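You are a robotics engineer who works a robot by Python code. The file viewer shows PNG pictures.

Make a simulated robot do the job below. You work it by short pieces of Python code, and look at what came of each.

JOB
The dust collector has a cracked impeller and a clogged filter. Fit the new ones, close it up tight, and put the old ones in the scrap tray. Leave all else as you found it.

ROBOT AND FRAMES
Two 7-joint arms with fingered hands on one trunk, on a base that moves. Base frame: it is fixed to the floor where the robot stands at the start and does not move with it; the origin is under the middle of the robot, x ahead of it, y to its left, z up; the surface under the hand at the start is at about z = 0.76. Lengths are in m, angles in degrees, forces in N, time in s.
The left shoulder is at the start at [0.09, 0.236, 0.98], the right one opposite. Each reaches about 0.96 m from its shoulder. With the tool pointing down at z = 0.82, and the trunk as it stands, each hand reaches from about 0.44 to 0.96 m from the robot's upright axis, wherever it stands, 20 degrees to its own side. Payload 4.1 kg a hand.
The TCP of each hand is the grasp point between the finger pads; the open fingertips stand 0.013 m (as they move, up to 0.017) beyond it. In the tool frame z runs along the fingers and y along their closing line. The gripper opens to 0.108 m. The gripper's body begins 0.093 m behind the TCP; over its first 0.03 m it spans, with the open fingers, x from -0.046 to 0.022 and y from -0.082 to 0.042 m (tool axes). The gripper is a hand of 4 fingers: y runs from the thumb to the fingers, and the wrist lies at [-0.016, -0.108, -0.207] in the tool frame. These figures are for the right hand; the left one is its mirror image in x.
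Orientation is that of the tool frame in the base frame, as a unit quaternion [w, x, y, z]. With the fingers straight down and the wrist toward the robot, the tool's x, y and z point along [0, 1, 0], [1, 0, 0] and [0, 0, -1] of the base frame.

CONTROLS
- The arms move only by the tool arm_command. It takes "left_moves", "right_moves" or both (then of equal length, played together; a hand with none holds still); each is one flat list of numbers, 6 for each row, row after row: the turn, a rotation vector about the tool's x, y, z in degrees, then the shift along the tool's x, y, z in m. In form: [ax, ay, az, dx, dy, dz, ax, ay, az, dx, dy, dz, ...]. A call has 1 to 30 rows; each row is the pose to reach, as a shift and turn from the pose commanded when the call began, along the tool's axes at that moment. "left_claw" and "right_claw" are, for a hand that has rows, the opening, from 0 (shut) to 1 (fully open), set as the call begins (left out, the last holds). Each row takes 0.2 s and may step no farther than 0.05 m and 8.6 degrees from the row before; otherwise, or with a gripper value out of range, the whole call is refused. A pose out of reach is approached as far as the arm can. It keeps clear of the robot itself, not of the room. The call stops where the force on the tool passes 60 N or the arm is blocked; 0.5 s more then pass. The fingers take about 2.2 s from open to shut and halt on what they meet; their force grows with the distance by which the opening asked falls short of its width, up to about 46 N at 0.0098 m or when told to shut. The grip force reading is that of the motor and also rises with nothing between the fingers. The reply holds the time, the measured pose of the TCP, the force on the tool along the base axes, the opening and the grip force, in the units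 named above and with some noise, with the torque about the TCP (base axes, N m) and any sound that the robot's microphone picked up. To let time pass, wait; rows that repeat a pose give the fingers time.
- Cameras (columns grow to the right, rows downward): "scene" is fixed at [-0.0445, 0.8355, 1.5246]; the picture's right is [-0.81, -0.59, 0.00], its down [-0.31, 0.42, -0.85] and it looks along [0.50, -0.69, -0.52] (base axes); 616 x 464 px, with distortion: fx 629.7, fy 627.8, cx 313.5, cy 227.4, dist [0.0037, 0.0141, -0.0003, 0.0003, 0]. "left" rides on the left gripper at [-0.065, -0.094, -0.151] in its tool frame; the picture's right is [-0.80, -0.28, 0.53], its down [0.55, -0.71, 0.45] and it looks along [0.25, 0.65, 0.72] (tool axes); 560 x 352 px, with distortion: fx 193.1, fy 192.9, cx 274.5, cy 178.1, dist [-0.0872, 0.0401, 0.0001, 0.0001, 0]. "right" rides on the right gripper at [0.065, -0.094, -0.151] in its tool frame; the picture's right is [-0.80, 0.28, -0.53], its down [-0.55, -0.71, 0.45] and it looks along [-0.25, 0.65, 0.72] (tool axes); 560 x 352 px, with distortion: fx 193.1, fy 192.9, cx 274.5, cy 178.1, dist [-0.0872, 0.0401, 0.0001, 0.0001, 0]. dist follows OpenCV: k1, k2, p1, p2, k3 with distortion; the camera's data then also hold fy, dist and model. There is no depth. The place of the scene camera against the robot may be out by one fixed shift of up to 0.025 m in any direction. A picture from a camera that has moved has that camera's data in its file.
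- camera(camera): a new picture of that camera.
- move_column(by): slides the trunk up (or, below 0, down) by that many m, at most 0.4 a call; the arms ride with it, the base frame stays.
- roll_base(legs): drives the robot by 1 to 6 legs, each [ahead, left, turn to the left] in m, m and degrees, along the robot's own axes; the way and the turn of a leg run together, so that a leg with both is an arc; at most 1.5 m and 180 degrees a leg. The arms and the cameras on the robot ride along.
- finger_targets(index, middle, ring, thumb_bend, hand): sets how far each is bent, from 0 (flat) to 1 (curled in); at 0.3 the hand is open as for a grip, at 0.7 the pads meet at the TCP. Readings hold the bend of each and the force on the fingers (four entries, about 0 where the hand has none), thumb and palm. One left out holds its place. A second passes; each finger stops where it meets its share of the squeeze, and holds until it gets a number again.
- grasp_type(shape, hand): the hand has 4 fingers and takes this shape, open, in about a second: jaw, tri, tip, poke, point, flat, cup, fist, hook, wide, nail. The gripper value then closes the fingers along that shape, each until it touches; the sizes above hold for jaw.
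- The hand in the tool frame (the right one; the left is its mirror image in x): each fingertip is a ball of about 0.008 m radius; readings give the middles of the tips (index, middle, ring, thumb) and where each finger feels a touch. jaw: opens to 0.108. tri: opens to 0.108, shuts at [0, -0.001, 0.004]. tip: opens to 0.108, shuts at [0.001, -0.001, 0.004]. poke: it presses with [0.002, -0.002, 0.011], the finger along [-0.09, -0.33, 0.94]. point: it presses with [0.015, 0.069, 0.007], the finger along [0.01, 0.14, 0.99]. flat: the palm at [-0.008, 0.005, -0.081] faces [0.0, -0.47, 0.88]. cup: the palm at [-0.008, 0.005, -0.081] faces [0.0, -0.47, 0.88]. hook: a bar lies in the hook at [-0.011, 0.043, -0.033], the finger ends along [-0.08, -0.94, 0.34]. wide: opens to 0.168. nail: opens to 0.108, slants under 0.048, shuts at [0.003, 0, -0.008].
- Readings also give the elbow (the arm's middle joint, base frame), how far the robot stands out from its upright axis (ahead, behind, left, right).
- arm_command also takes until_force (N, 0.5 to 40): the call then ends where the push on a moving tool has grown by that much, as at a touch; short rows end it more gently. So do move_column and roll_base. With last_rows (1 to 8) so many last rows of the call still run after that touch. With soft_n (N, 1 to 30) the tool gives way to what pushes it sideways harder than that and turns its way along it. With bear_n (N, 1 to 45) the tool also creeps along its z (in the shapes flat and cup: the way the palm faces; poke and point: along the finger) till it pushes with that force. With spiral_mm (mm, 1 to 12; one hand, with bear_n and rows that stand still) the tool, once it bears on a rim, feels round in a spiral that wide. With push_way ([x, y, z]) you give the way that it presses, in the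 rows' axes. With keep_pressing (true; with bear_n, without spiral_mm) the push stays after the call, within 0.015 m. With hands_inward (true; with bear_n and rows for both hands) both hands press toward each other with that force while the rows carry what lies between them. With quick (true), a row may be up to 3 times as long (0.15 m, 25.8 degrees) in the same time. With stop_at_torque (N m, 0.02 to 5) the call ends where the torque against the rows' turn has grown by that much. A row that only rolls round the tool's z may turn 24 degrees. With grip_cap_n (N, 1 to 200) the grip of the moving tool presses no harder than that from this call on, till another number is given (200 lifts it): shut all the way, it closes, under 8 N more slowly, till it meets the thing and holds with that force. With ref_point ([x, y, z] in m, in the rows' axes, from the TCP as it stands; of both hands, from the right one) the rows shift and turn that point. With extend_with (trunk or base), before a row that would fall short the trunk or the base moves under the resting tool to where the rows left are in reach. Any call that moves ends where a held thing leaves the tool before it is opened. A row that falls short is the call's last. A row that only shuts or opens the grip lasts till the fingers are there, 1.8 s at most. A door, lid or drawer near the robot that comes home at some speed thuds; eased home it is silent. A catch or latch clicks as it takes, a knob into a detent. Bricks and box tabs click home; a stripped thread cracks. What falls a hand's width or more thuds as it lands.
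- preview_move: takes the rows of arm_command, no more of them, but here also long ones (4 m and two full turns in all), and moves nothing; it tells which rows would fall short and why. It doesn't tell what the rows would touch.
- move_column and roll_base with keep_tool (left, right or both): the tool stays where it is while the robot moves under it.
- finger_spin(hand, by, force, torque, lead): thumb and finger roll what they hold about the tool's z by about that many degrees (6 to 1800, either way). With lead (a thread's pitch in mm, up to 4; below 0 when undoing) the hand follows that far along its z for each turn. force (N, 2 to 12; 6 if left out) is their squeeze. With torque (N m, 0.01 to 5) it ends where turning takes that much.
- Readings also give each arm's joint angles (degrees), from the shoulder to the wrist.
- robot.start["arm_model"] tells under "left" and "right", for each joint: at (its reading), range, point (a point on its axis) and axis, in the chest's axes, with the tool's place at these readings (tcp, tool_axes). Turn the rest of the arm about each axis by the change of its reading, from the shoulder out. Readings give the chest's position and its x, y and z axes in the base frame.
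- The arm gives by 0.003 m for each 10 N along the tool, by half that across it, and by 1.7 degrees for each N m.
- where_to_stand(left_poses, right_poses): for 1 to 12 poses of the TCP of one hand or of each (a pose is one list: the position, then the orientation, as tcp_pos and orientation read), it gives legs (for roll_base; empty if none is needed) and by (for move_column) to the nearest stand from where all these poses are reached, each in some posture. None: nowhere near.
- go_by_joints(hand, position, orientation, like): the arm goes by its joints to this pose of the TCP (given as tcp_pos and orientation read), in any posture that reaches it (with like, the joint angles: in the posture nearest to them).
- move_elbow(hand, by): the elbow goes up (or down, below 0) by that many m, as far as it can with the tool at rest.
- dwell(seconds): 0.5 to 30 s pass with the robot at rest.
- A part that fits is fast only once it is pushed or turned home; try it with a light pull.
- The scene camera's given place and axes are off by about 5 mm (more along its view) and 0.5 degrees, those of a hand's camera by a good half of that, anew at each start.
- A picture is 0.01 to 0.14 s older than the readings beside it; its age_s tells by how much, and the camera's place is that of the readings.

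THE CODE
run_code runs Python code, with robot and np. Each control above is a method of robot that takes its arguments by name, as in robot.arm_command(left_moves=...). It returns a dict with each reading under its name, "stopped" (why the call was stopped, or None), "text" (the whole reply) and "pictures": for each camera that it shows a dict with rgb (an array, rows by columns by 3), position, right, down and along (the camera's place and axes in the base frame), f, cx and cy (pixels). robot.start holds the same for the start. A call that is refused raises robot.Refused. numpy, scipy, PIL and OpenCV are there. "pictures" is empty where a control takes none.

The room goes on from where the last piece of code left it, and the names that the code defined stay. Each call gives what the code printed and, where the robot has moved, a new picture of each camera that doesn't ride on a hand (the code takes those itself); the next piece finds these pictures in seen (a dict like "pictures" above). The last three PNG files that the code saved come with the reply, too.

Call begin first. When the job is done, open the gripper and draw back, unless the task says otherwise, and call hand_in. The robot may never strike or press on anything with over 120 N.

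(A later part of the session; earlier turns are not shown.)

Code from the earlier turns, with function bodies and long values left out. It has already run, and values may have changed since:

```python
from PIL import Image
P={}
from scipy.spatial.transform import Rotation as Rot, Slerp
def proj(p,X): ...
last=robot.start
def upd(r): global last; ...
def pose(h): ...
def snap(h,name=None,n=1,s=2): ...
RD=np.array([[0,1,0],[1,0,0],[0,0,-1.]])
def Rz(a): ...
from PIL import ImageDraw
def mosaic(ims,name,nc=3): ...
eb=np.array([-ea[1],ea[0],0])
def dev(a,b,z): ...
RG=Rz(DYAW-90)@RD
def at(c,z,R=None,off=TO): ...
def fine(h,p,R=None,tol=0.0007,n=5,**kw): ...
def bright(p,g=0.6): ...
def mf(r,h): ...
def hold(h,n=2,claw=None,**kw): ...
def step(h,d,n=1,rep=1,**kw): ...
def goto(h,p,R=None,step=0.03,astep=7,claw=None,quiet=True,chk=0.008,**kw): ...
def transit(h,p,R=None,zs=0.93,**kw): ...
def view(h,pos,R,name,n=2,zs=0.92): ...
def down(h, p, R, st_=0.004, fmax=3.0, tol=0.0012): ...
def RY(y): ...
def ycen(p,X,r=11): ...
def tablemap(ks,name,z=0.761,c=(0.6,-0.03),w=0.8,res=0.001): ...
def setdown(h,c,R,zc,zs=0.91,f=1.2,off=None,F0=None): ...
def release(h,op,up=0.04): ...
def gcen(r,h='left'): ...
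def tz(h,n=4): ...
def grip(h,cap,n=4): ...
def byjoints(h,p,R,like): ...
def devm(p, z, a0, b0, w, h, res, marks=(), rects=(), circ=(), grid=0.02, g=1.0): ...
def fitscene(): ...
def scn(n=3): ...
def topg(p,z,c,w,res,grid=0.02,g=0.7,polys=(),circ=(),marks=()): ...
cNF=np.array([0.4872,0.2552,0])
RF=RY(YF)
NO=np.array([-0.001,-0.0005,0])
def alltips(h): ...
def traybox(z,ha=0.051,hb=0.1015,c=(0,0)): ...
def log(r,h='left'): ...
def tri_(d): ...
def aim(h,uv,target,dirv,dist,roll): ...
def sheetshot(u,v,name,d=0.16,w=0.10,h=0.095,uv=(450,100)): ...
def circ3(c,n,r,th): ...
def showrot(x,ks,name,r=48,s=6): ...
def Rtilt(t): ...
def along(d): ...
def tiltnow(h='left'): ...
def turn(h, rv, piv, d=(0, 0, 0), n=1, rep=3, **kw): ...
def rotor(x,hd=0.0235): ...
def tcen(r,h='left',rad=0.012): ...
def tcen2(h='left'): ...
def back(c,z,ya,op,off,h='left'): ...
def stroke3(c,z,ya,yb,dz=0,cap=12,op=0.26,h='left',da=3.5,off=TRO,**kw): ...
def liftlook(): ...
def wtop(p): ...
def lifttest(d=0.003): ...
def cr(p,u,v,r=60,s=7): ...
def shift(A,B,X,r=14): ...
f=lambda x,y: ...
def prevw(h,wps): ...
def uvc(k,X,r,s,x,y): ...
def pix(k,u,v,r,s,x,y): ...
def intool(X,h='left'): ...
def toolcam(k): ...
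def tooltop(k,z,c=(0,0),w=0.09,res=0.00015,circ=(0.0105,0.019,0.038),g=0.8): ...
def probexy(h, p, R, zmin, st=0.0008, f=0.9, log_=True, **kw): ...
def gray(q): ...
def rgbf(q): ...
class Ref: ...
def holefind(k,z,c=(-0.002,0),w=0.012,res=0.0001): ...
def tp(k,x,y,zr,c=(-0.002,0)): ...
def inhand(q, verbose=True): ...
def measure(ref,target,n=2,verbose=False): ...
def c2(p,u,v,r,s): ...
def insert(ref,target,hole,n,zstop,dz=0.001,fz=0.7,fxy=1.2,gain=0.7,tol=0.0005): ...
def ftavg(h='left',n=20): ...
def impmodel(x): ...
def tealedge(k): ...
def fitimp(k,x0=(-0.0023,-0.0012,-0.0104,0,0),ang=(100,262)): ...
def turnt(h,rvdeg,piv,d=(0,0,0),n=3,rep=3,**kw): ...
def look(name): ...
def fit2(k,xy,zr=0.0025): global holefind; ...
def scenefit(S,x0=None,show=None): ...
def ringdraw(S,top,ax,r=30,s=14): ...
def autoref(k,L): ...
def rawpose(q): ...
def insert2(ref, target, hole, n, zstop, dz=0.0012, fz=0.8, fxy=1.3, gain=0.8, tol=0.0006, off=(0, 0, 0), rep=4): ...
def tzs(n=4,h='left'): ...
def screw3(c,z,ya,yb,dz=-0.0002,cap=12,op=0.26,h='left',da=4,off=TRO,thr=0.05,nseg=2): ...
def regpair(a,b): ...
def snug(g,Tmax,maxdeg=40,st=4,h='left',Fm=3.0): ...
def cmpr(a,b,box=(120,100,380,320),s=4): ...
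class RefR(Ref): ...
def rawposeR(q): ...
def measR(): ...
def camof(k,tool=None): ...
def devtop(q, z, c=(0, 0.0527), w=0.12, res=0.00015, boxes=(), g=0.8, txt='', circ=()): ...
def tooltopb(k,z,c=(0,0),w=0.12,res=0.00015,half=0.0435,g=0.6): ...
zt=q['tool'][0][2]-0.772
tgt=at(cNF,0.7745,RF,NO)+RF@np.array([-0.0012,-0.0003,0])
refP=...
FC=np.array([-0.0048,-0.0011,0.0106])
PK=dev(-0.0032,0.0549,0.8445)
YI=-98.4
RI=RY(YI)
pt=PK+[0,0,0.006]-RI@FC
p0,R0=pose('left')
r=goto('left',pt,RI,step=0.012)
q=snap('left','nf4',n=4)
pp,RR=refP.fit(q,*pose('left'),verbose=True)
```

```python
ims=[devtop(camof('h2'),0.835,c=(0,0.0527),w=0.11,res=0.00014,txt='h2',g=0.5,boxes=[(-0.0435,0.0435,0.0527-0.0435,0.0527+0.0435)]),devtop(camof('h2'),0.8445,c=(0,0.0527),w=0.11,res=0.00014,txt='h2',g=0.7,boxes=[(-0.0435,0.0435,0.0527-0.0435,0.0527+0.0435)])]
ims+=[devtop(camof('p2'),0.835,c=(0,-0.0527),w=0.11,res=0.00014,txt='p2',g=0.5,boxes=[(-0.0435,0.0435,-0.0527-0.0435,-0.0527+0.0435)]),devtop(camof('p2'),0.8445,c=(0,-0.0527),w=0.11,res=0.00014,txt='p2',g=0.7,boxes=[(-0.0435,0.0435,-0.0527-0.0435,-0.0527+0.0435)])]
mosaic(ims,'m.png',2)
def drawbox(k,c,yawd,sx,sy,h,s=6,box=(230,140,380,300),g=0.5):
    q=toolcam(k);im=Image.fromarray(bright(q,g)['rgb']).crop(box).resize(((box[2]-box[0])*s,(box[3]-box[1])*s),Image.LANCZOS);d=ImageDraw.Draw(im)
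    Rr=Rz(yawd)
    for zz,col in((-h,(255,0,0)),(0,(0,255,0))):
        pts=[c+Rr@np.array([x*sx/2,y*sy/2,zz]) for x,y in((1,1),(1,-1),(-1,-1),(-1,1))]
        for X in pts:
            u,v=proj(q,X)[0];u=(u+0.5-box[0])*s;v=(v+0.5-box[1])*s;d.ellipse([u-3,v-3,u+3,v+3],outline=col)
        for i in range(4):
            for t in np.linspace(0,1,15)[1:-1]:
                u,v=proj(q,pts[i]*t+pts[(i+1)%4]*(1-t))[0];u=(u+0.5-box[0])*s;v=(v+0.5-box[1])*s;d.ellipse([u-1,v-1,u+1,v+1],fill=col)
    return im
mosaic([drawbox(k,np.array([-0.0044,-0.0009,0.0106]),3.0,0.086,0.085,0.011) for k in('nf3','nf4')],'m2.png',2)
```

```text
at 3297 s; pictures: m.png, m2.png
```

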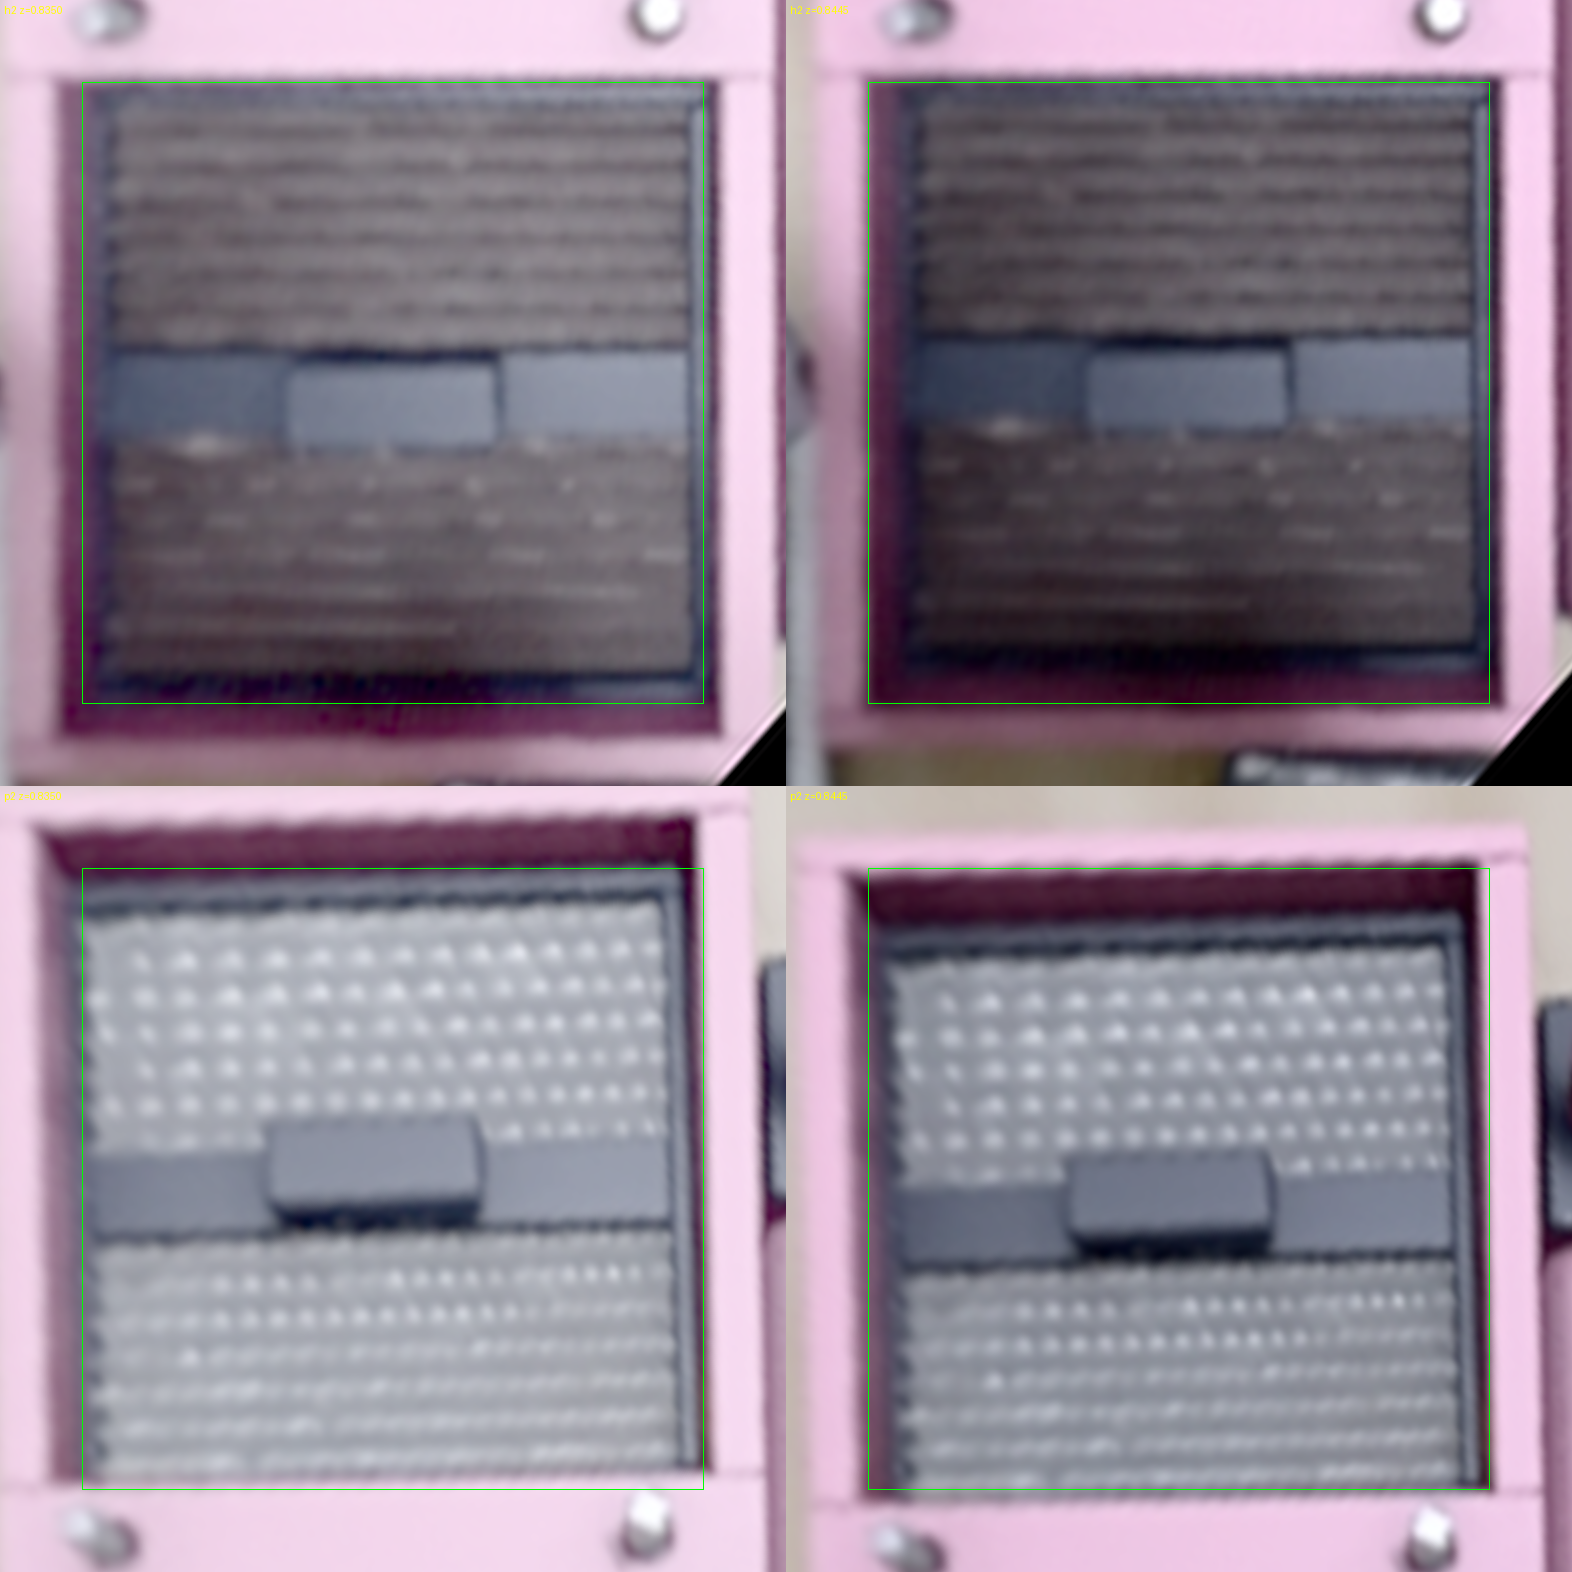

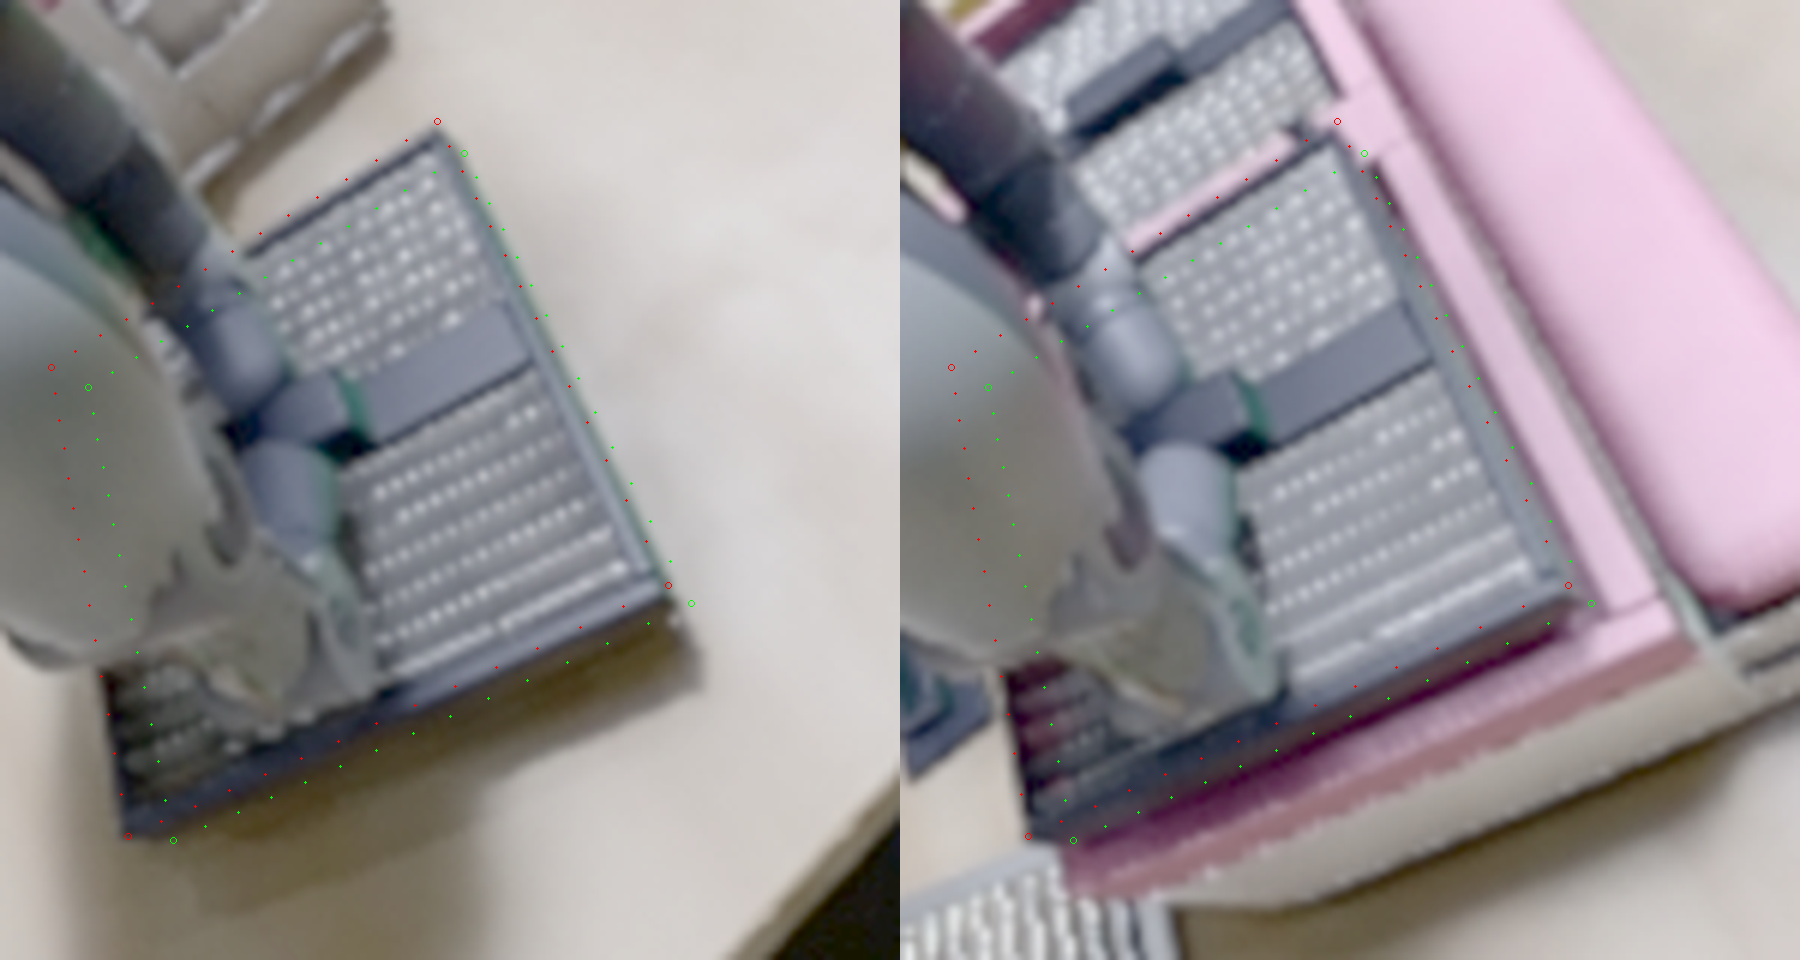

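```python
FC=np.array([-0.0035,-0.0004,0.0106])
F0=mf(hold('left',4),'left');print(F0)
q,e,pp,F=insert2(refP,PK,FC,4,-0.0012,dz=0.0015,rep=3)
P['nf5']=q;pp,RR=refP.fit(q,*pose('left'),verbose=True)
mosaic([tooltopb('nf5',-0.0004,(-0.001,0.0)),devtop(camof('nf5',(pp,RR)),0.8445,boxes=[(-0.0032-0.0445,-0.0032+0.0445,0.0549-0.044,0.0549+0.044)])],'m.png',2)
```

```text
[ 0.13 -0.08 -0.12]
t 3300.1 vis [0.4948 0.1203 0.8586] err [-0.5  0.3] depth -3.5 F [ 0.1  0.1 -0.5] ff [6.3, 0.1] 6.3 w 0.0086
t 3301.2 vis [0.4943 0.1207 0.8577] err [-0. -0.] depth -2.6 F [-0.   0.1  0.1] ff [6.4, 0.0] 6.4 w 0.0087
t 3302.3 vis [0.4944 0.121  0.8557] err [-0.  -0.4] depth -0.7 F [ 0.1 -0.2 -0.1] ff [6.8, 0.0] 6.6 w 0.0087
  n 8 of 8 res px [0.11 0.76 0.87 0.04 0.76 0.72 0.44 0.2 ] ncc [0.99, 1.0, 0.98, 0.96, 0.92, 0.95, 0.95, 0.97] dp [ 0.8  1.1 -0.6] dr [0.1  0.4  0.09]
at 3302 s; pictures: scene, m.png
```

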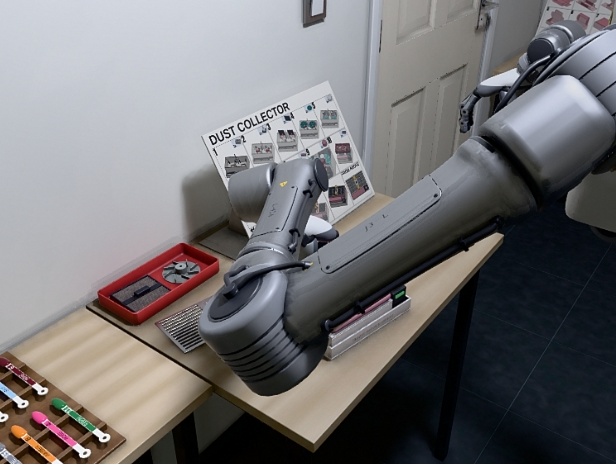

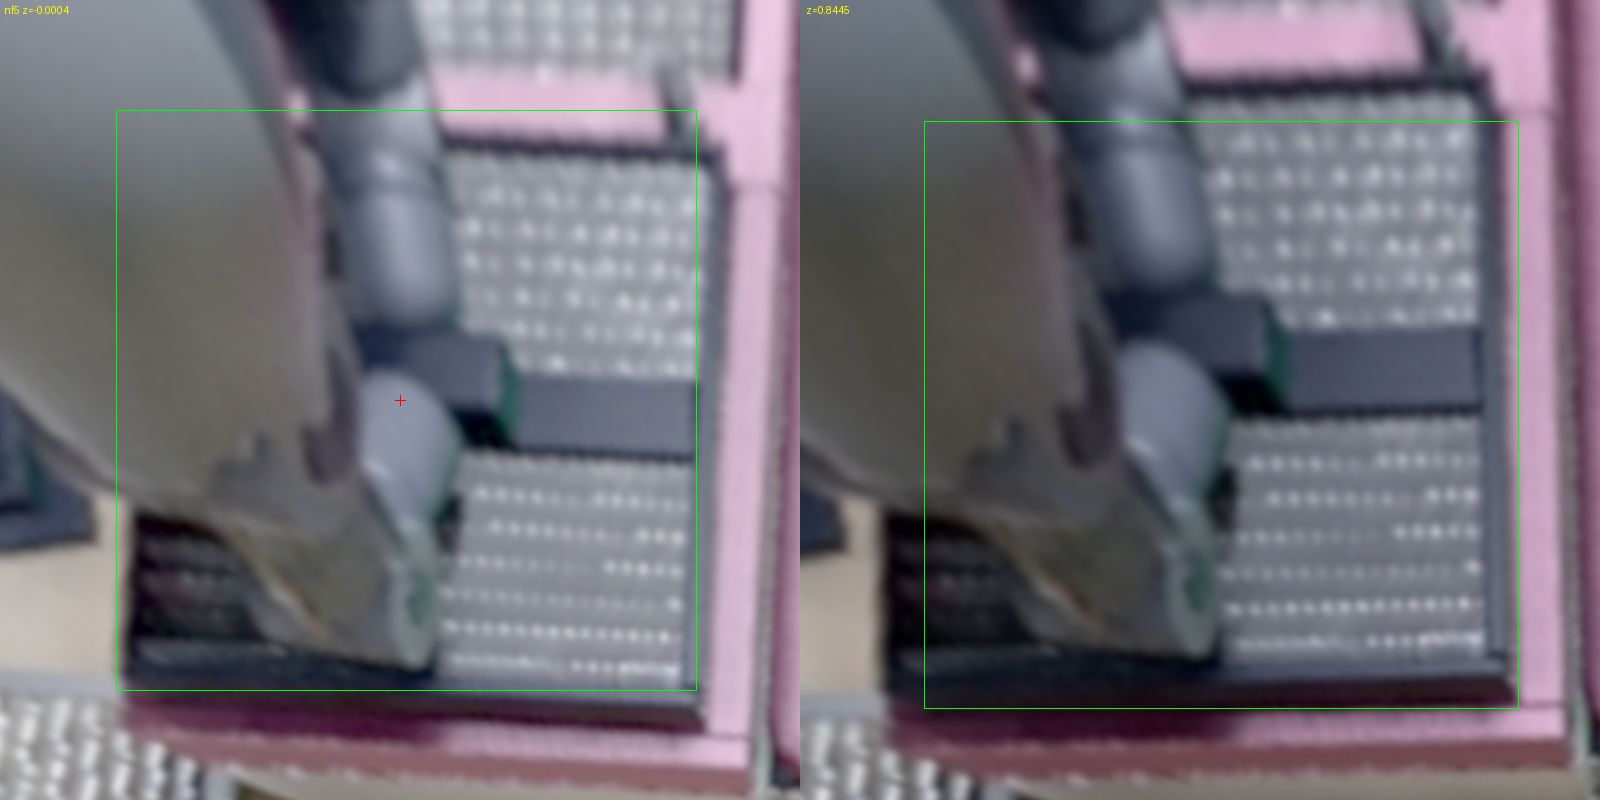

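```python
q,e,pp,F=insert2(refP,PK-0.0003*eb,FC,4,0.004,dz=0.0014,rep=3)
P['nf6']=q;pp,RR=refP.fit(q,*pose('left'),verbose=True)
mosaic([tooltopb('nf6',-0.0004,(-0.001,0.0)),devtop(camof('nf6',(pp,RR)),0.8445,boxes=[(-0.0032-0.0445,-0.0032+0.0445,0.0549-0.044,0.0549+0.044)])],'m.png',2)
```

```text
t 3303.4 vis [0.4932 0.1196 0.8559] err [1.  0.8] depth -0.8 F [-0.3 -0.1  0.2] ff [6.2, 0.0] 6.3 w 0.0086
t 3304.5 vis [0.4938 0.1203 0.8555] err [ 0.4 -0. ] depth -0.4 F [ 0.   0.2 -0.2] ff [6.5, 0.0] 6.5 w 0.0092
t 3305.6 vis [0.4944 0.1207 0.8534] err [-0.1 -0.4] depth 1.7 F [0.1 0.2 0.1] ff [6.3, 0.1] 6.2 w 0.0089
t 3306.7 vis [0.4939 0.1202 0.8518] err [0.3 0.2] depth 3.3 F [ 0.2  0.1 -0.3] ff [6.2, 0.1] 6.2 w 0.0088
  n 8 of 8 res px [0.43 0.18 0.71 0.05 0.72 1.54 0.94 0.09] ncc [0.99, 1.0, 0.99, 0.97, 0.92, 0.94, 0.95, 0.98] dp [ 0.3 -0.4  0.1] dr [ 0.08  0.54 -0.17]
at 3307 s; pictures: scene, m.png
```

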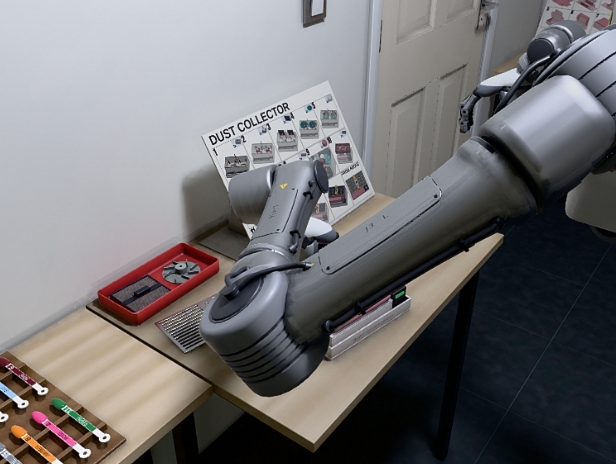

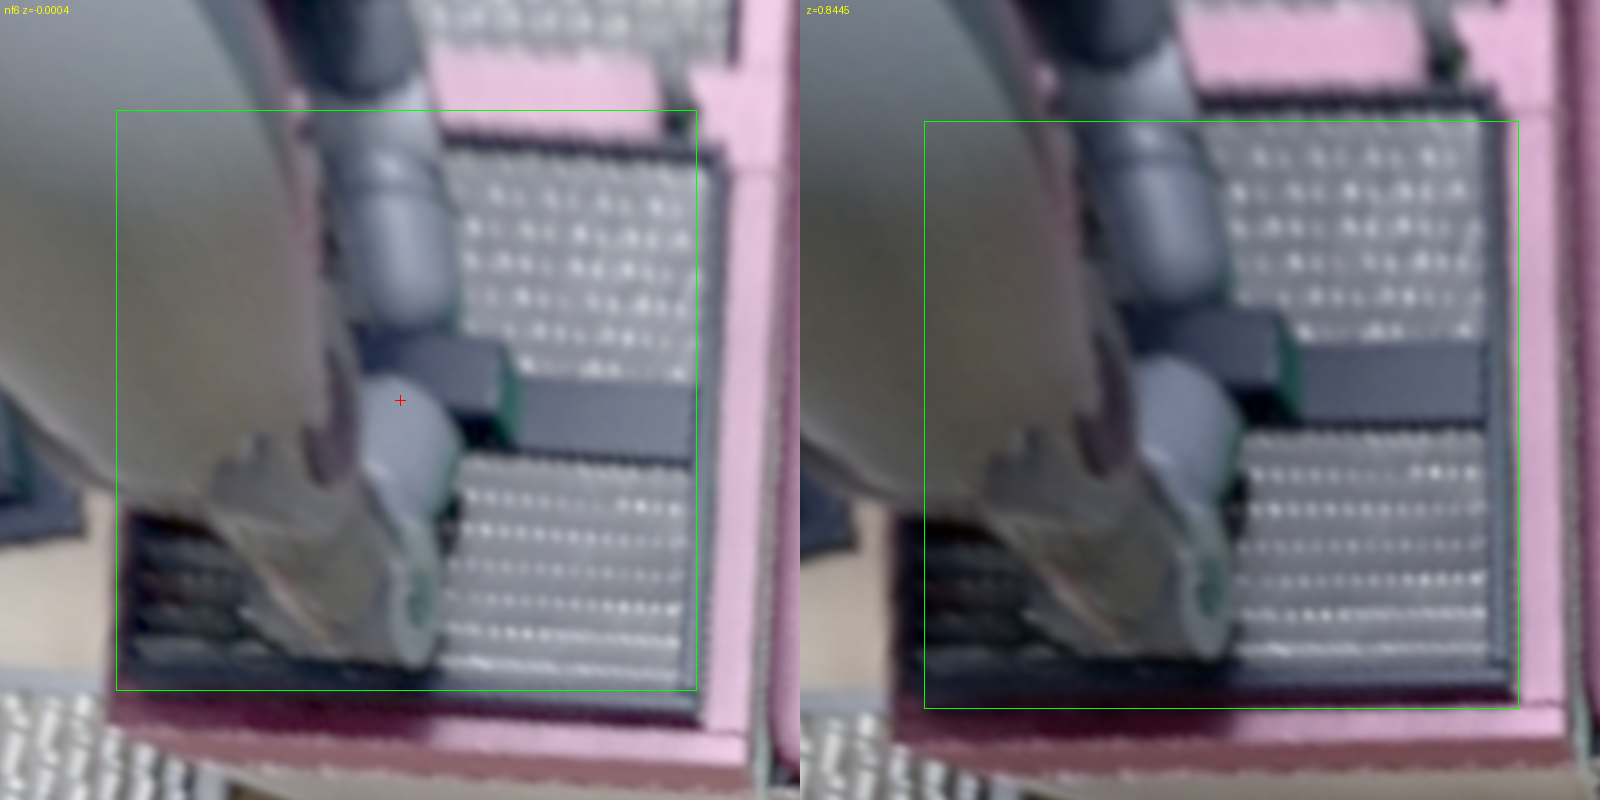

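```python
q,e,pp,F=insert2(refP,PK-0.0003*eb,FC,6,0.0165,dz=0.003,rep=3,gain=0.6,tol=0.002)
if F[2]<0.8 and np.linalg.norm(F[:2])<1.3:
    q,e,pp,F=insert2(refP,PK-0.0003*eb,FC,8,0.0235,dz=0.001,rep=3,gain=0.6,tol=0.002)
P['nf7']=q;pp,RR=refP.fit(q,*pose('left'),verbose=True);log(last)
mosaic([tooltopb('nf7',-0.0004,(-0.001,0.0)),tooltopb('o2',-0.0004,(-0.001,0.0))],'m.png',2)
```

```text
t 3307.8 vis [0.4947 0.1202 0.8492] err [-0.5  0.1] depth 5.9 F [ 0.  -0.1 -0.3] ff [6.3, 0.0] 6.2 w 0.0089
t 3308.9 vis [0.494  0.1204 0.846 ] err [ 0.2 -0. ] depth 9.1 F [ 0.1 -0.1 -0.3] ff [6.2, 0.0] 6.2 w 0.0088
t 3310.0 vis [0.4943 0.1211 0.8448] err [-0.1 -0.8] depth 10.3 F [ 0.   0.2 -0.1] ff [6.4, 0.0] 6.1 w 0.0088
t 3311.1 vis [0.4941 0.1206 0.8414] err [ 0.  -0.3] depth 13.7 F [ 0.  -0.1 -0.3] ff [6.2, 0.0] 6.1 w 0.0089
t 3312.2 vis [0.4944 0.1201 0.8388] err [-0.2  0.2] depth 16.3 F [ 0.2  0.3 -0.1] ff [6.4, 0.0] 6.3 w 0.0094
t 3313.3 vis [0.4942 0.1205 0.8365] err [-0.  -0.2] depth 18.6 F [-0.2 -0.1 -0.2] ff [6.1, 0.0] 6.0 w 0.0085
t 3314.4 vis [0.4948 0.1202 0.835 ] err [-0.6  0.1] depth 20.1 F [-0.3  0.1 -0. ] ff [6.0, 0.0] 6.2 w 0.0085
t 3315.5 vis [0.4939 0.119  0.8337] err [0.3 1.3] depth 21.4 F [-0.1  0.2  0.6] ff [6.3, 0.0] 6.4 w 0.0093
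t 3316.6 vis [0.4944 0.1198 0.8339] err [-0.2  0.4] depth 21.2 F [ 0.5 -0.4  2.8] ff [8.2, 0.0] 7.8 w 0.0087
  n 8 of 8 res px [0.85 0.04 0.9  0.37 0.91 1.15 1.16 0.1 ] ncc [0.98, 1.0, 0.99, 0.97, 0.92, 0.96, 0.98, 0.96] dp [-1.3 -0.  -1. ] dr [ 0.3   0.17 -0.21]
yaw -98.4 tcp [0.4957 0.1199 0.8349] mid [0.494  0.1207 0.8433] mid_t [-1.8 -0.6 -8.4] w 0.0095 ff [8.8, 0.1, 0.0] 7.3 F [ 0.6 -0.5  2.7] T [-0.05, 0.02, -0.02]
at 3318 s; pictures: scene, m.png
```

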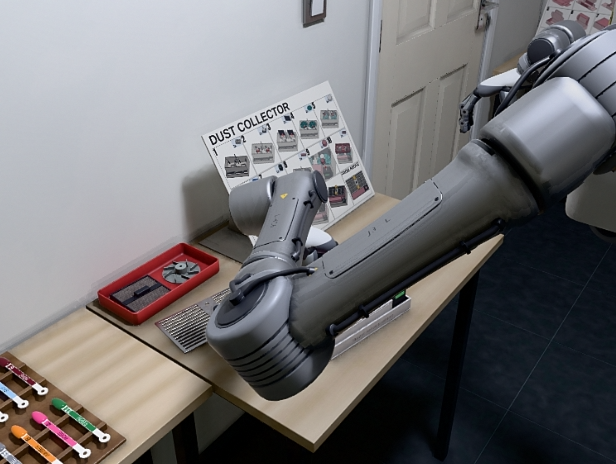

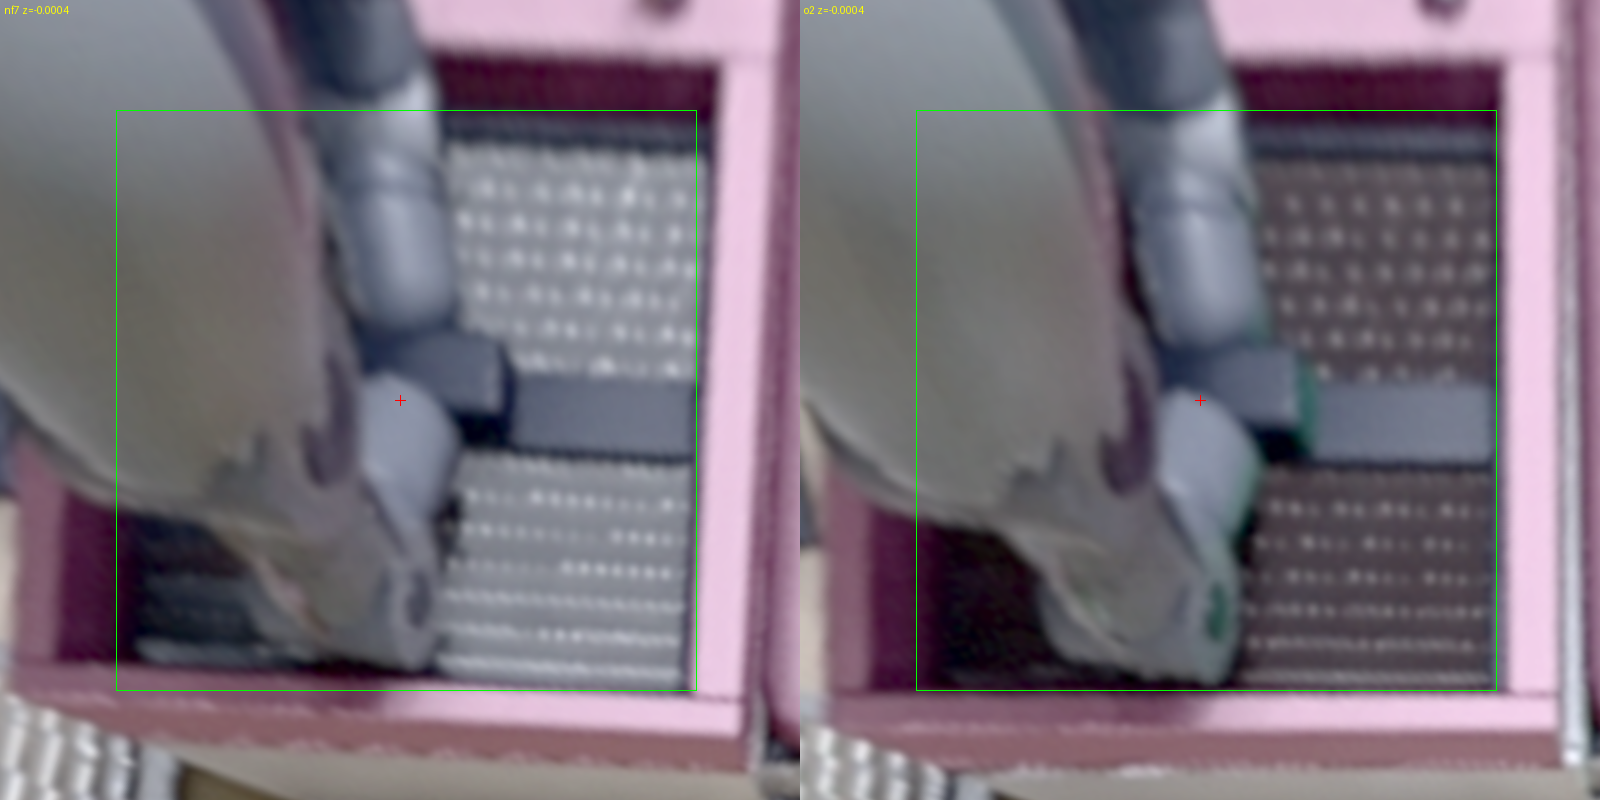

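```python
r=step('left',[0,0,-0.0007],1,3,ok=True);log(r)
r=step('left',[0,0,0.0012],1,3,ok=True);log(r)
if mf(r,'left')[2]>1.5: r=step('left',[0,0,0.0006],1,3,ok=True);log(r)
r=hold('left',4,0.17,ok=True);log(r)
r=step('left',[0,0,0.012],4,1,ok=True);log(r)
q=snap('left','nf8',n=3);q['tool']=pose('left');q['h']='left'
goto('left',[0.495,0.12,0.915],RG,step=0.015)
for k,n in (('h1','p3'),('h2','p4')):
    p,R=P[k]['tool'];view('left',p,R,n,n=4,zs=0.915);print(n,pose('left')[0],last['left_elbow'],last['left_wrist_force'])
bx=[(-0.049,0.049,-0.1015,0.1015)]
ims=[devtop(camof(k),0.8445,c=(-0.02,0.0),w=0.24,res=0.0003,txt=k,circ=[(0.036,0,0.0035),(-0.036,0,0.0035)]) for k in('p3','h1','p4','h2')]
mosaic(ims,'m.png',2)
```

```text
yaw -98.4 tcp [0.4957 0.1199 0.835 ] mid [0.4939 0.1207 0.8434] mid_t [-1.8 -0.6 -8.4] w 0.0088 ff [9.8, 0.1, 0.0] 8.4 F [ 1.1 -0.2  4.6] T [-0.01, 0.04, 0.0]
yaw -98.4 tcp [0.4956 0.1202 0.8352] mid [0.4939 0.121  0.8436] mid_t [-1.8 -0.6 -8.4] w 0.009 ff [9.1, 0.0, 0.0] 6.4 F [ 0.1 -1.   2.9] T [0.02, 0.06, 0.03]
yaw -98.4 tcp [0.4945 0.1212 0.8328] mid [0.4928 0.122  0.8412] mid_t [-1.8 -0.6 -8.4] w 0.0084 ff [7.2, 0.1, 0.0] 6.5 F [ 0.3 -0.1  0.8] T [0.01, -0.01, -0.01]
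yaw -98.4 tcp [0.4945 0.1209 0.8328] mid [0.493  0.1214 0.8408] mid_t [-1.5 -0.3 -8. ] w 0.0186 ff [0.1, 0.0, 0.1] 0.7 F [-0.  -0.2  0.7] T [0.0, -0.01, 0.02]
yaw -98.4 tcp [0.4949 0.121  0.8468] mid [0.4935 0.1215 0.8548] mid_t [-1.4 -0.4 -8. ] w 0.0178 ff [0.0, 0.0, 0.1] 0.0 F [-0.6  0.1  0.4] T [0.0, -0.01, -0.03]
p3 [0.5483 0.037  0.921 ] [0.386, 0.393, 1.1281] [-0.6, -0.1, -0.2]
p4 [0.5431 0.0859 0.9009] [0.313, 0.4236, 1.0597] [-0.2, 0.1, -0.8]
at 3332 s; pictures: scene, p3.png, p4.png, m.png
```

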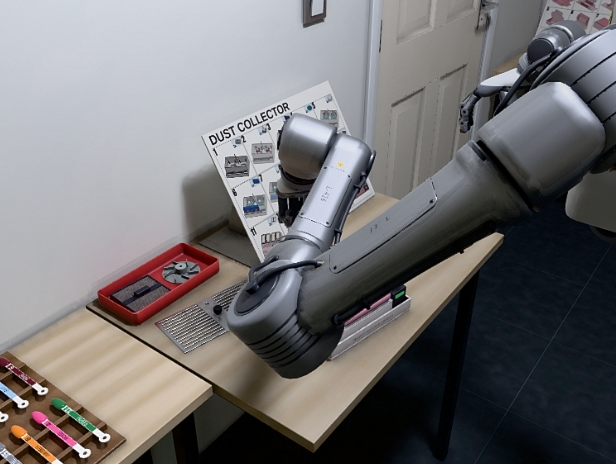

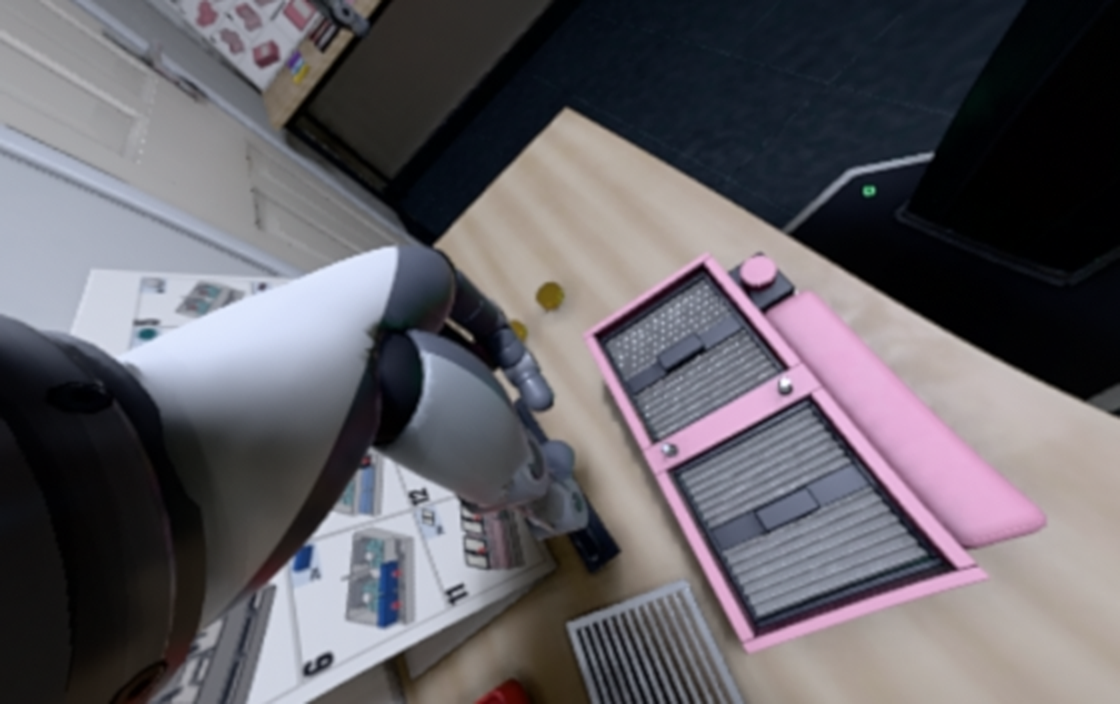

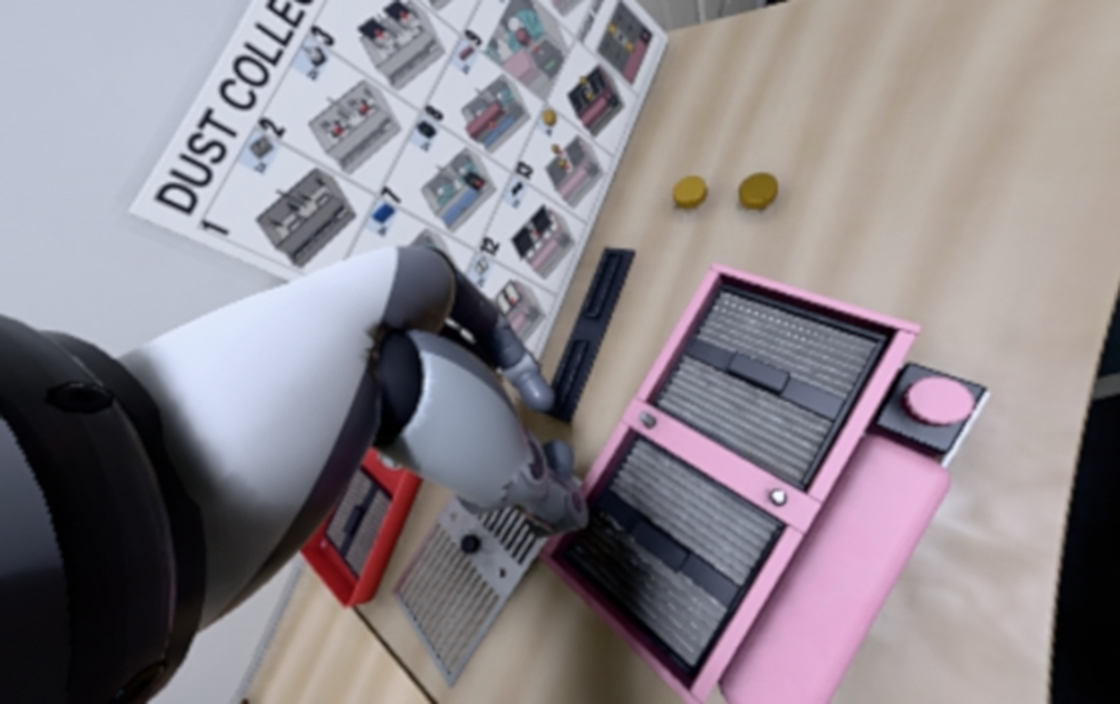

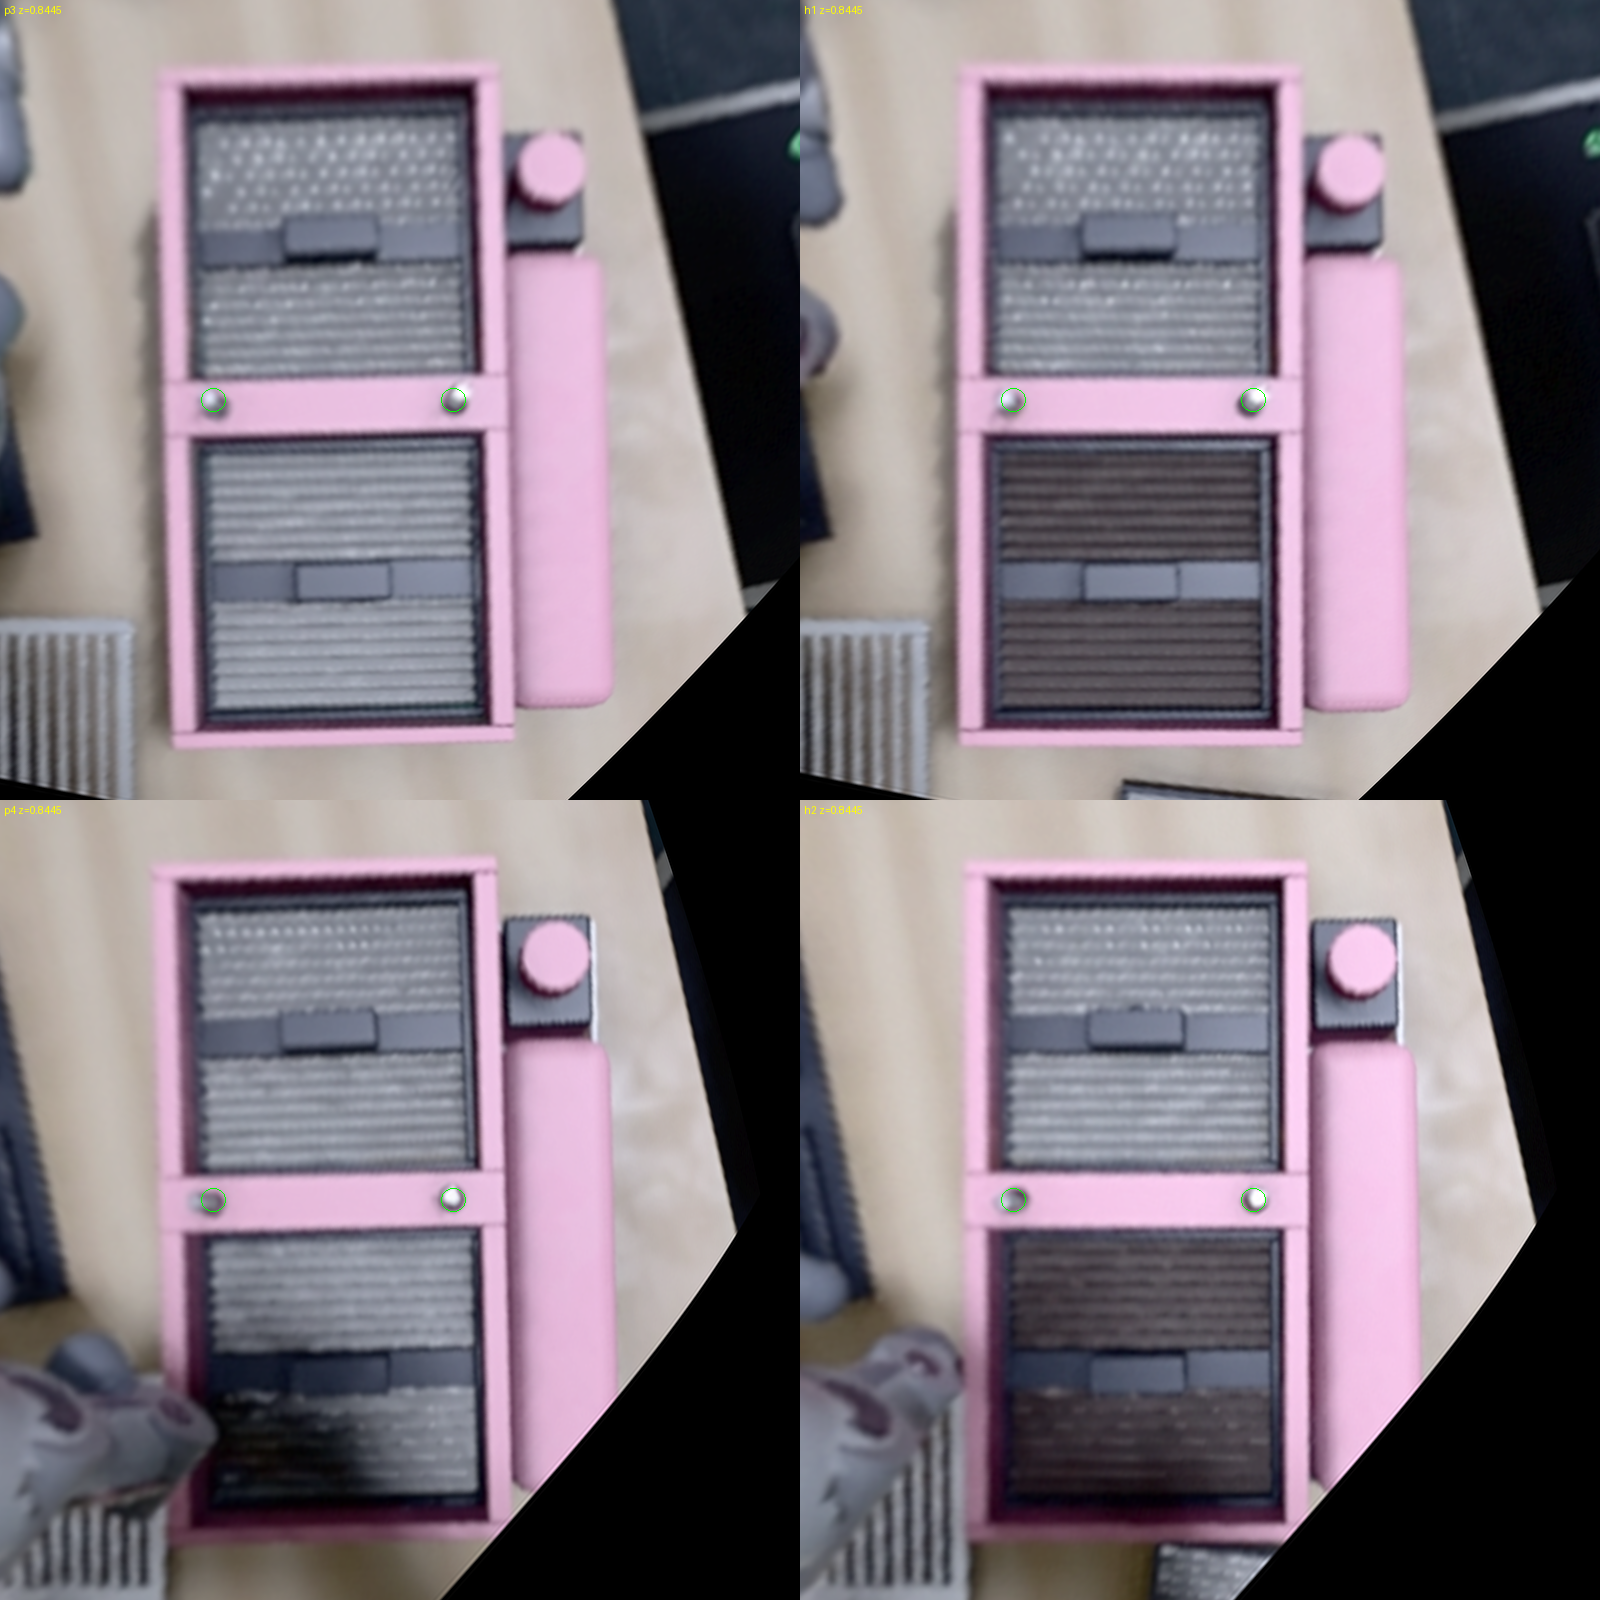

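```python
for k in ['g0','g1','g2']:
    P[k]['tool']=rawpose(P[k]);P[k]['h']='left';print(k,P[k]['tool'][0].round(4),np.degrees(Rot.from_matrix(P[k]['tool'][1]@RD.T).as_rotvec()).round(2))
goto('left',[0.53,0.08,0.93],RY(-60))
goto('left',[0.482,0.0674,0.93],RG)
upd(robot.grasp_type(shape='tri',hand='left'));hold('left',8,0.28)
fine('left',[0.4819,0.0674,0.885],RG)
q=snap('left','gr0',n=4);q['tool']=pose('left');q['h']='left'
print(last['left_fingertips'],last['left_elbow'])
ims=[Image.fromarray(bright(P[k],0.8)['rgb']).resize((840,528),Image.LANCZOS) for k in ['g0','g1','g2','gr0']]
mosaic(ims,'m.png',2)
```

```text
g0 [0.4821 0.0666 0.8602] [  -0.12   -0.26 -102.92]
g1 [0.4847 0.0671 0.9098] [  -0.06   -0.2  -102.7 ]
g2 [0.6532 0.2135 0.784 ] [  -0.13    0.14 -102.36]
left at [0.4824 0.0686 0.8858] err mm [0.5 1.2 0.8] F [-0.8, -0.3, -0.8] elbow [0.3317, 0.4565, 1.1148]
[[-0.0102, 0.0218, 0.0042], [0.0097, 0.0229, 0.0055], [0.0268, -0.0083, -0.0592], [0.0009, -0.0235, 0.0027]] [0.3317, 0.4565, 1.1148]
at 3343 s; pictures: scene, gr0.png, m.png
```

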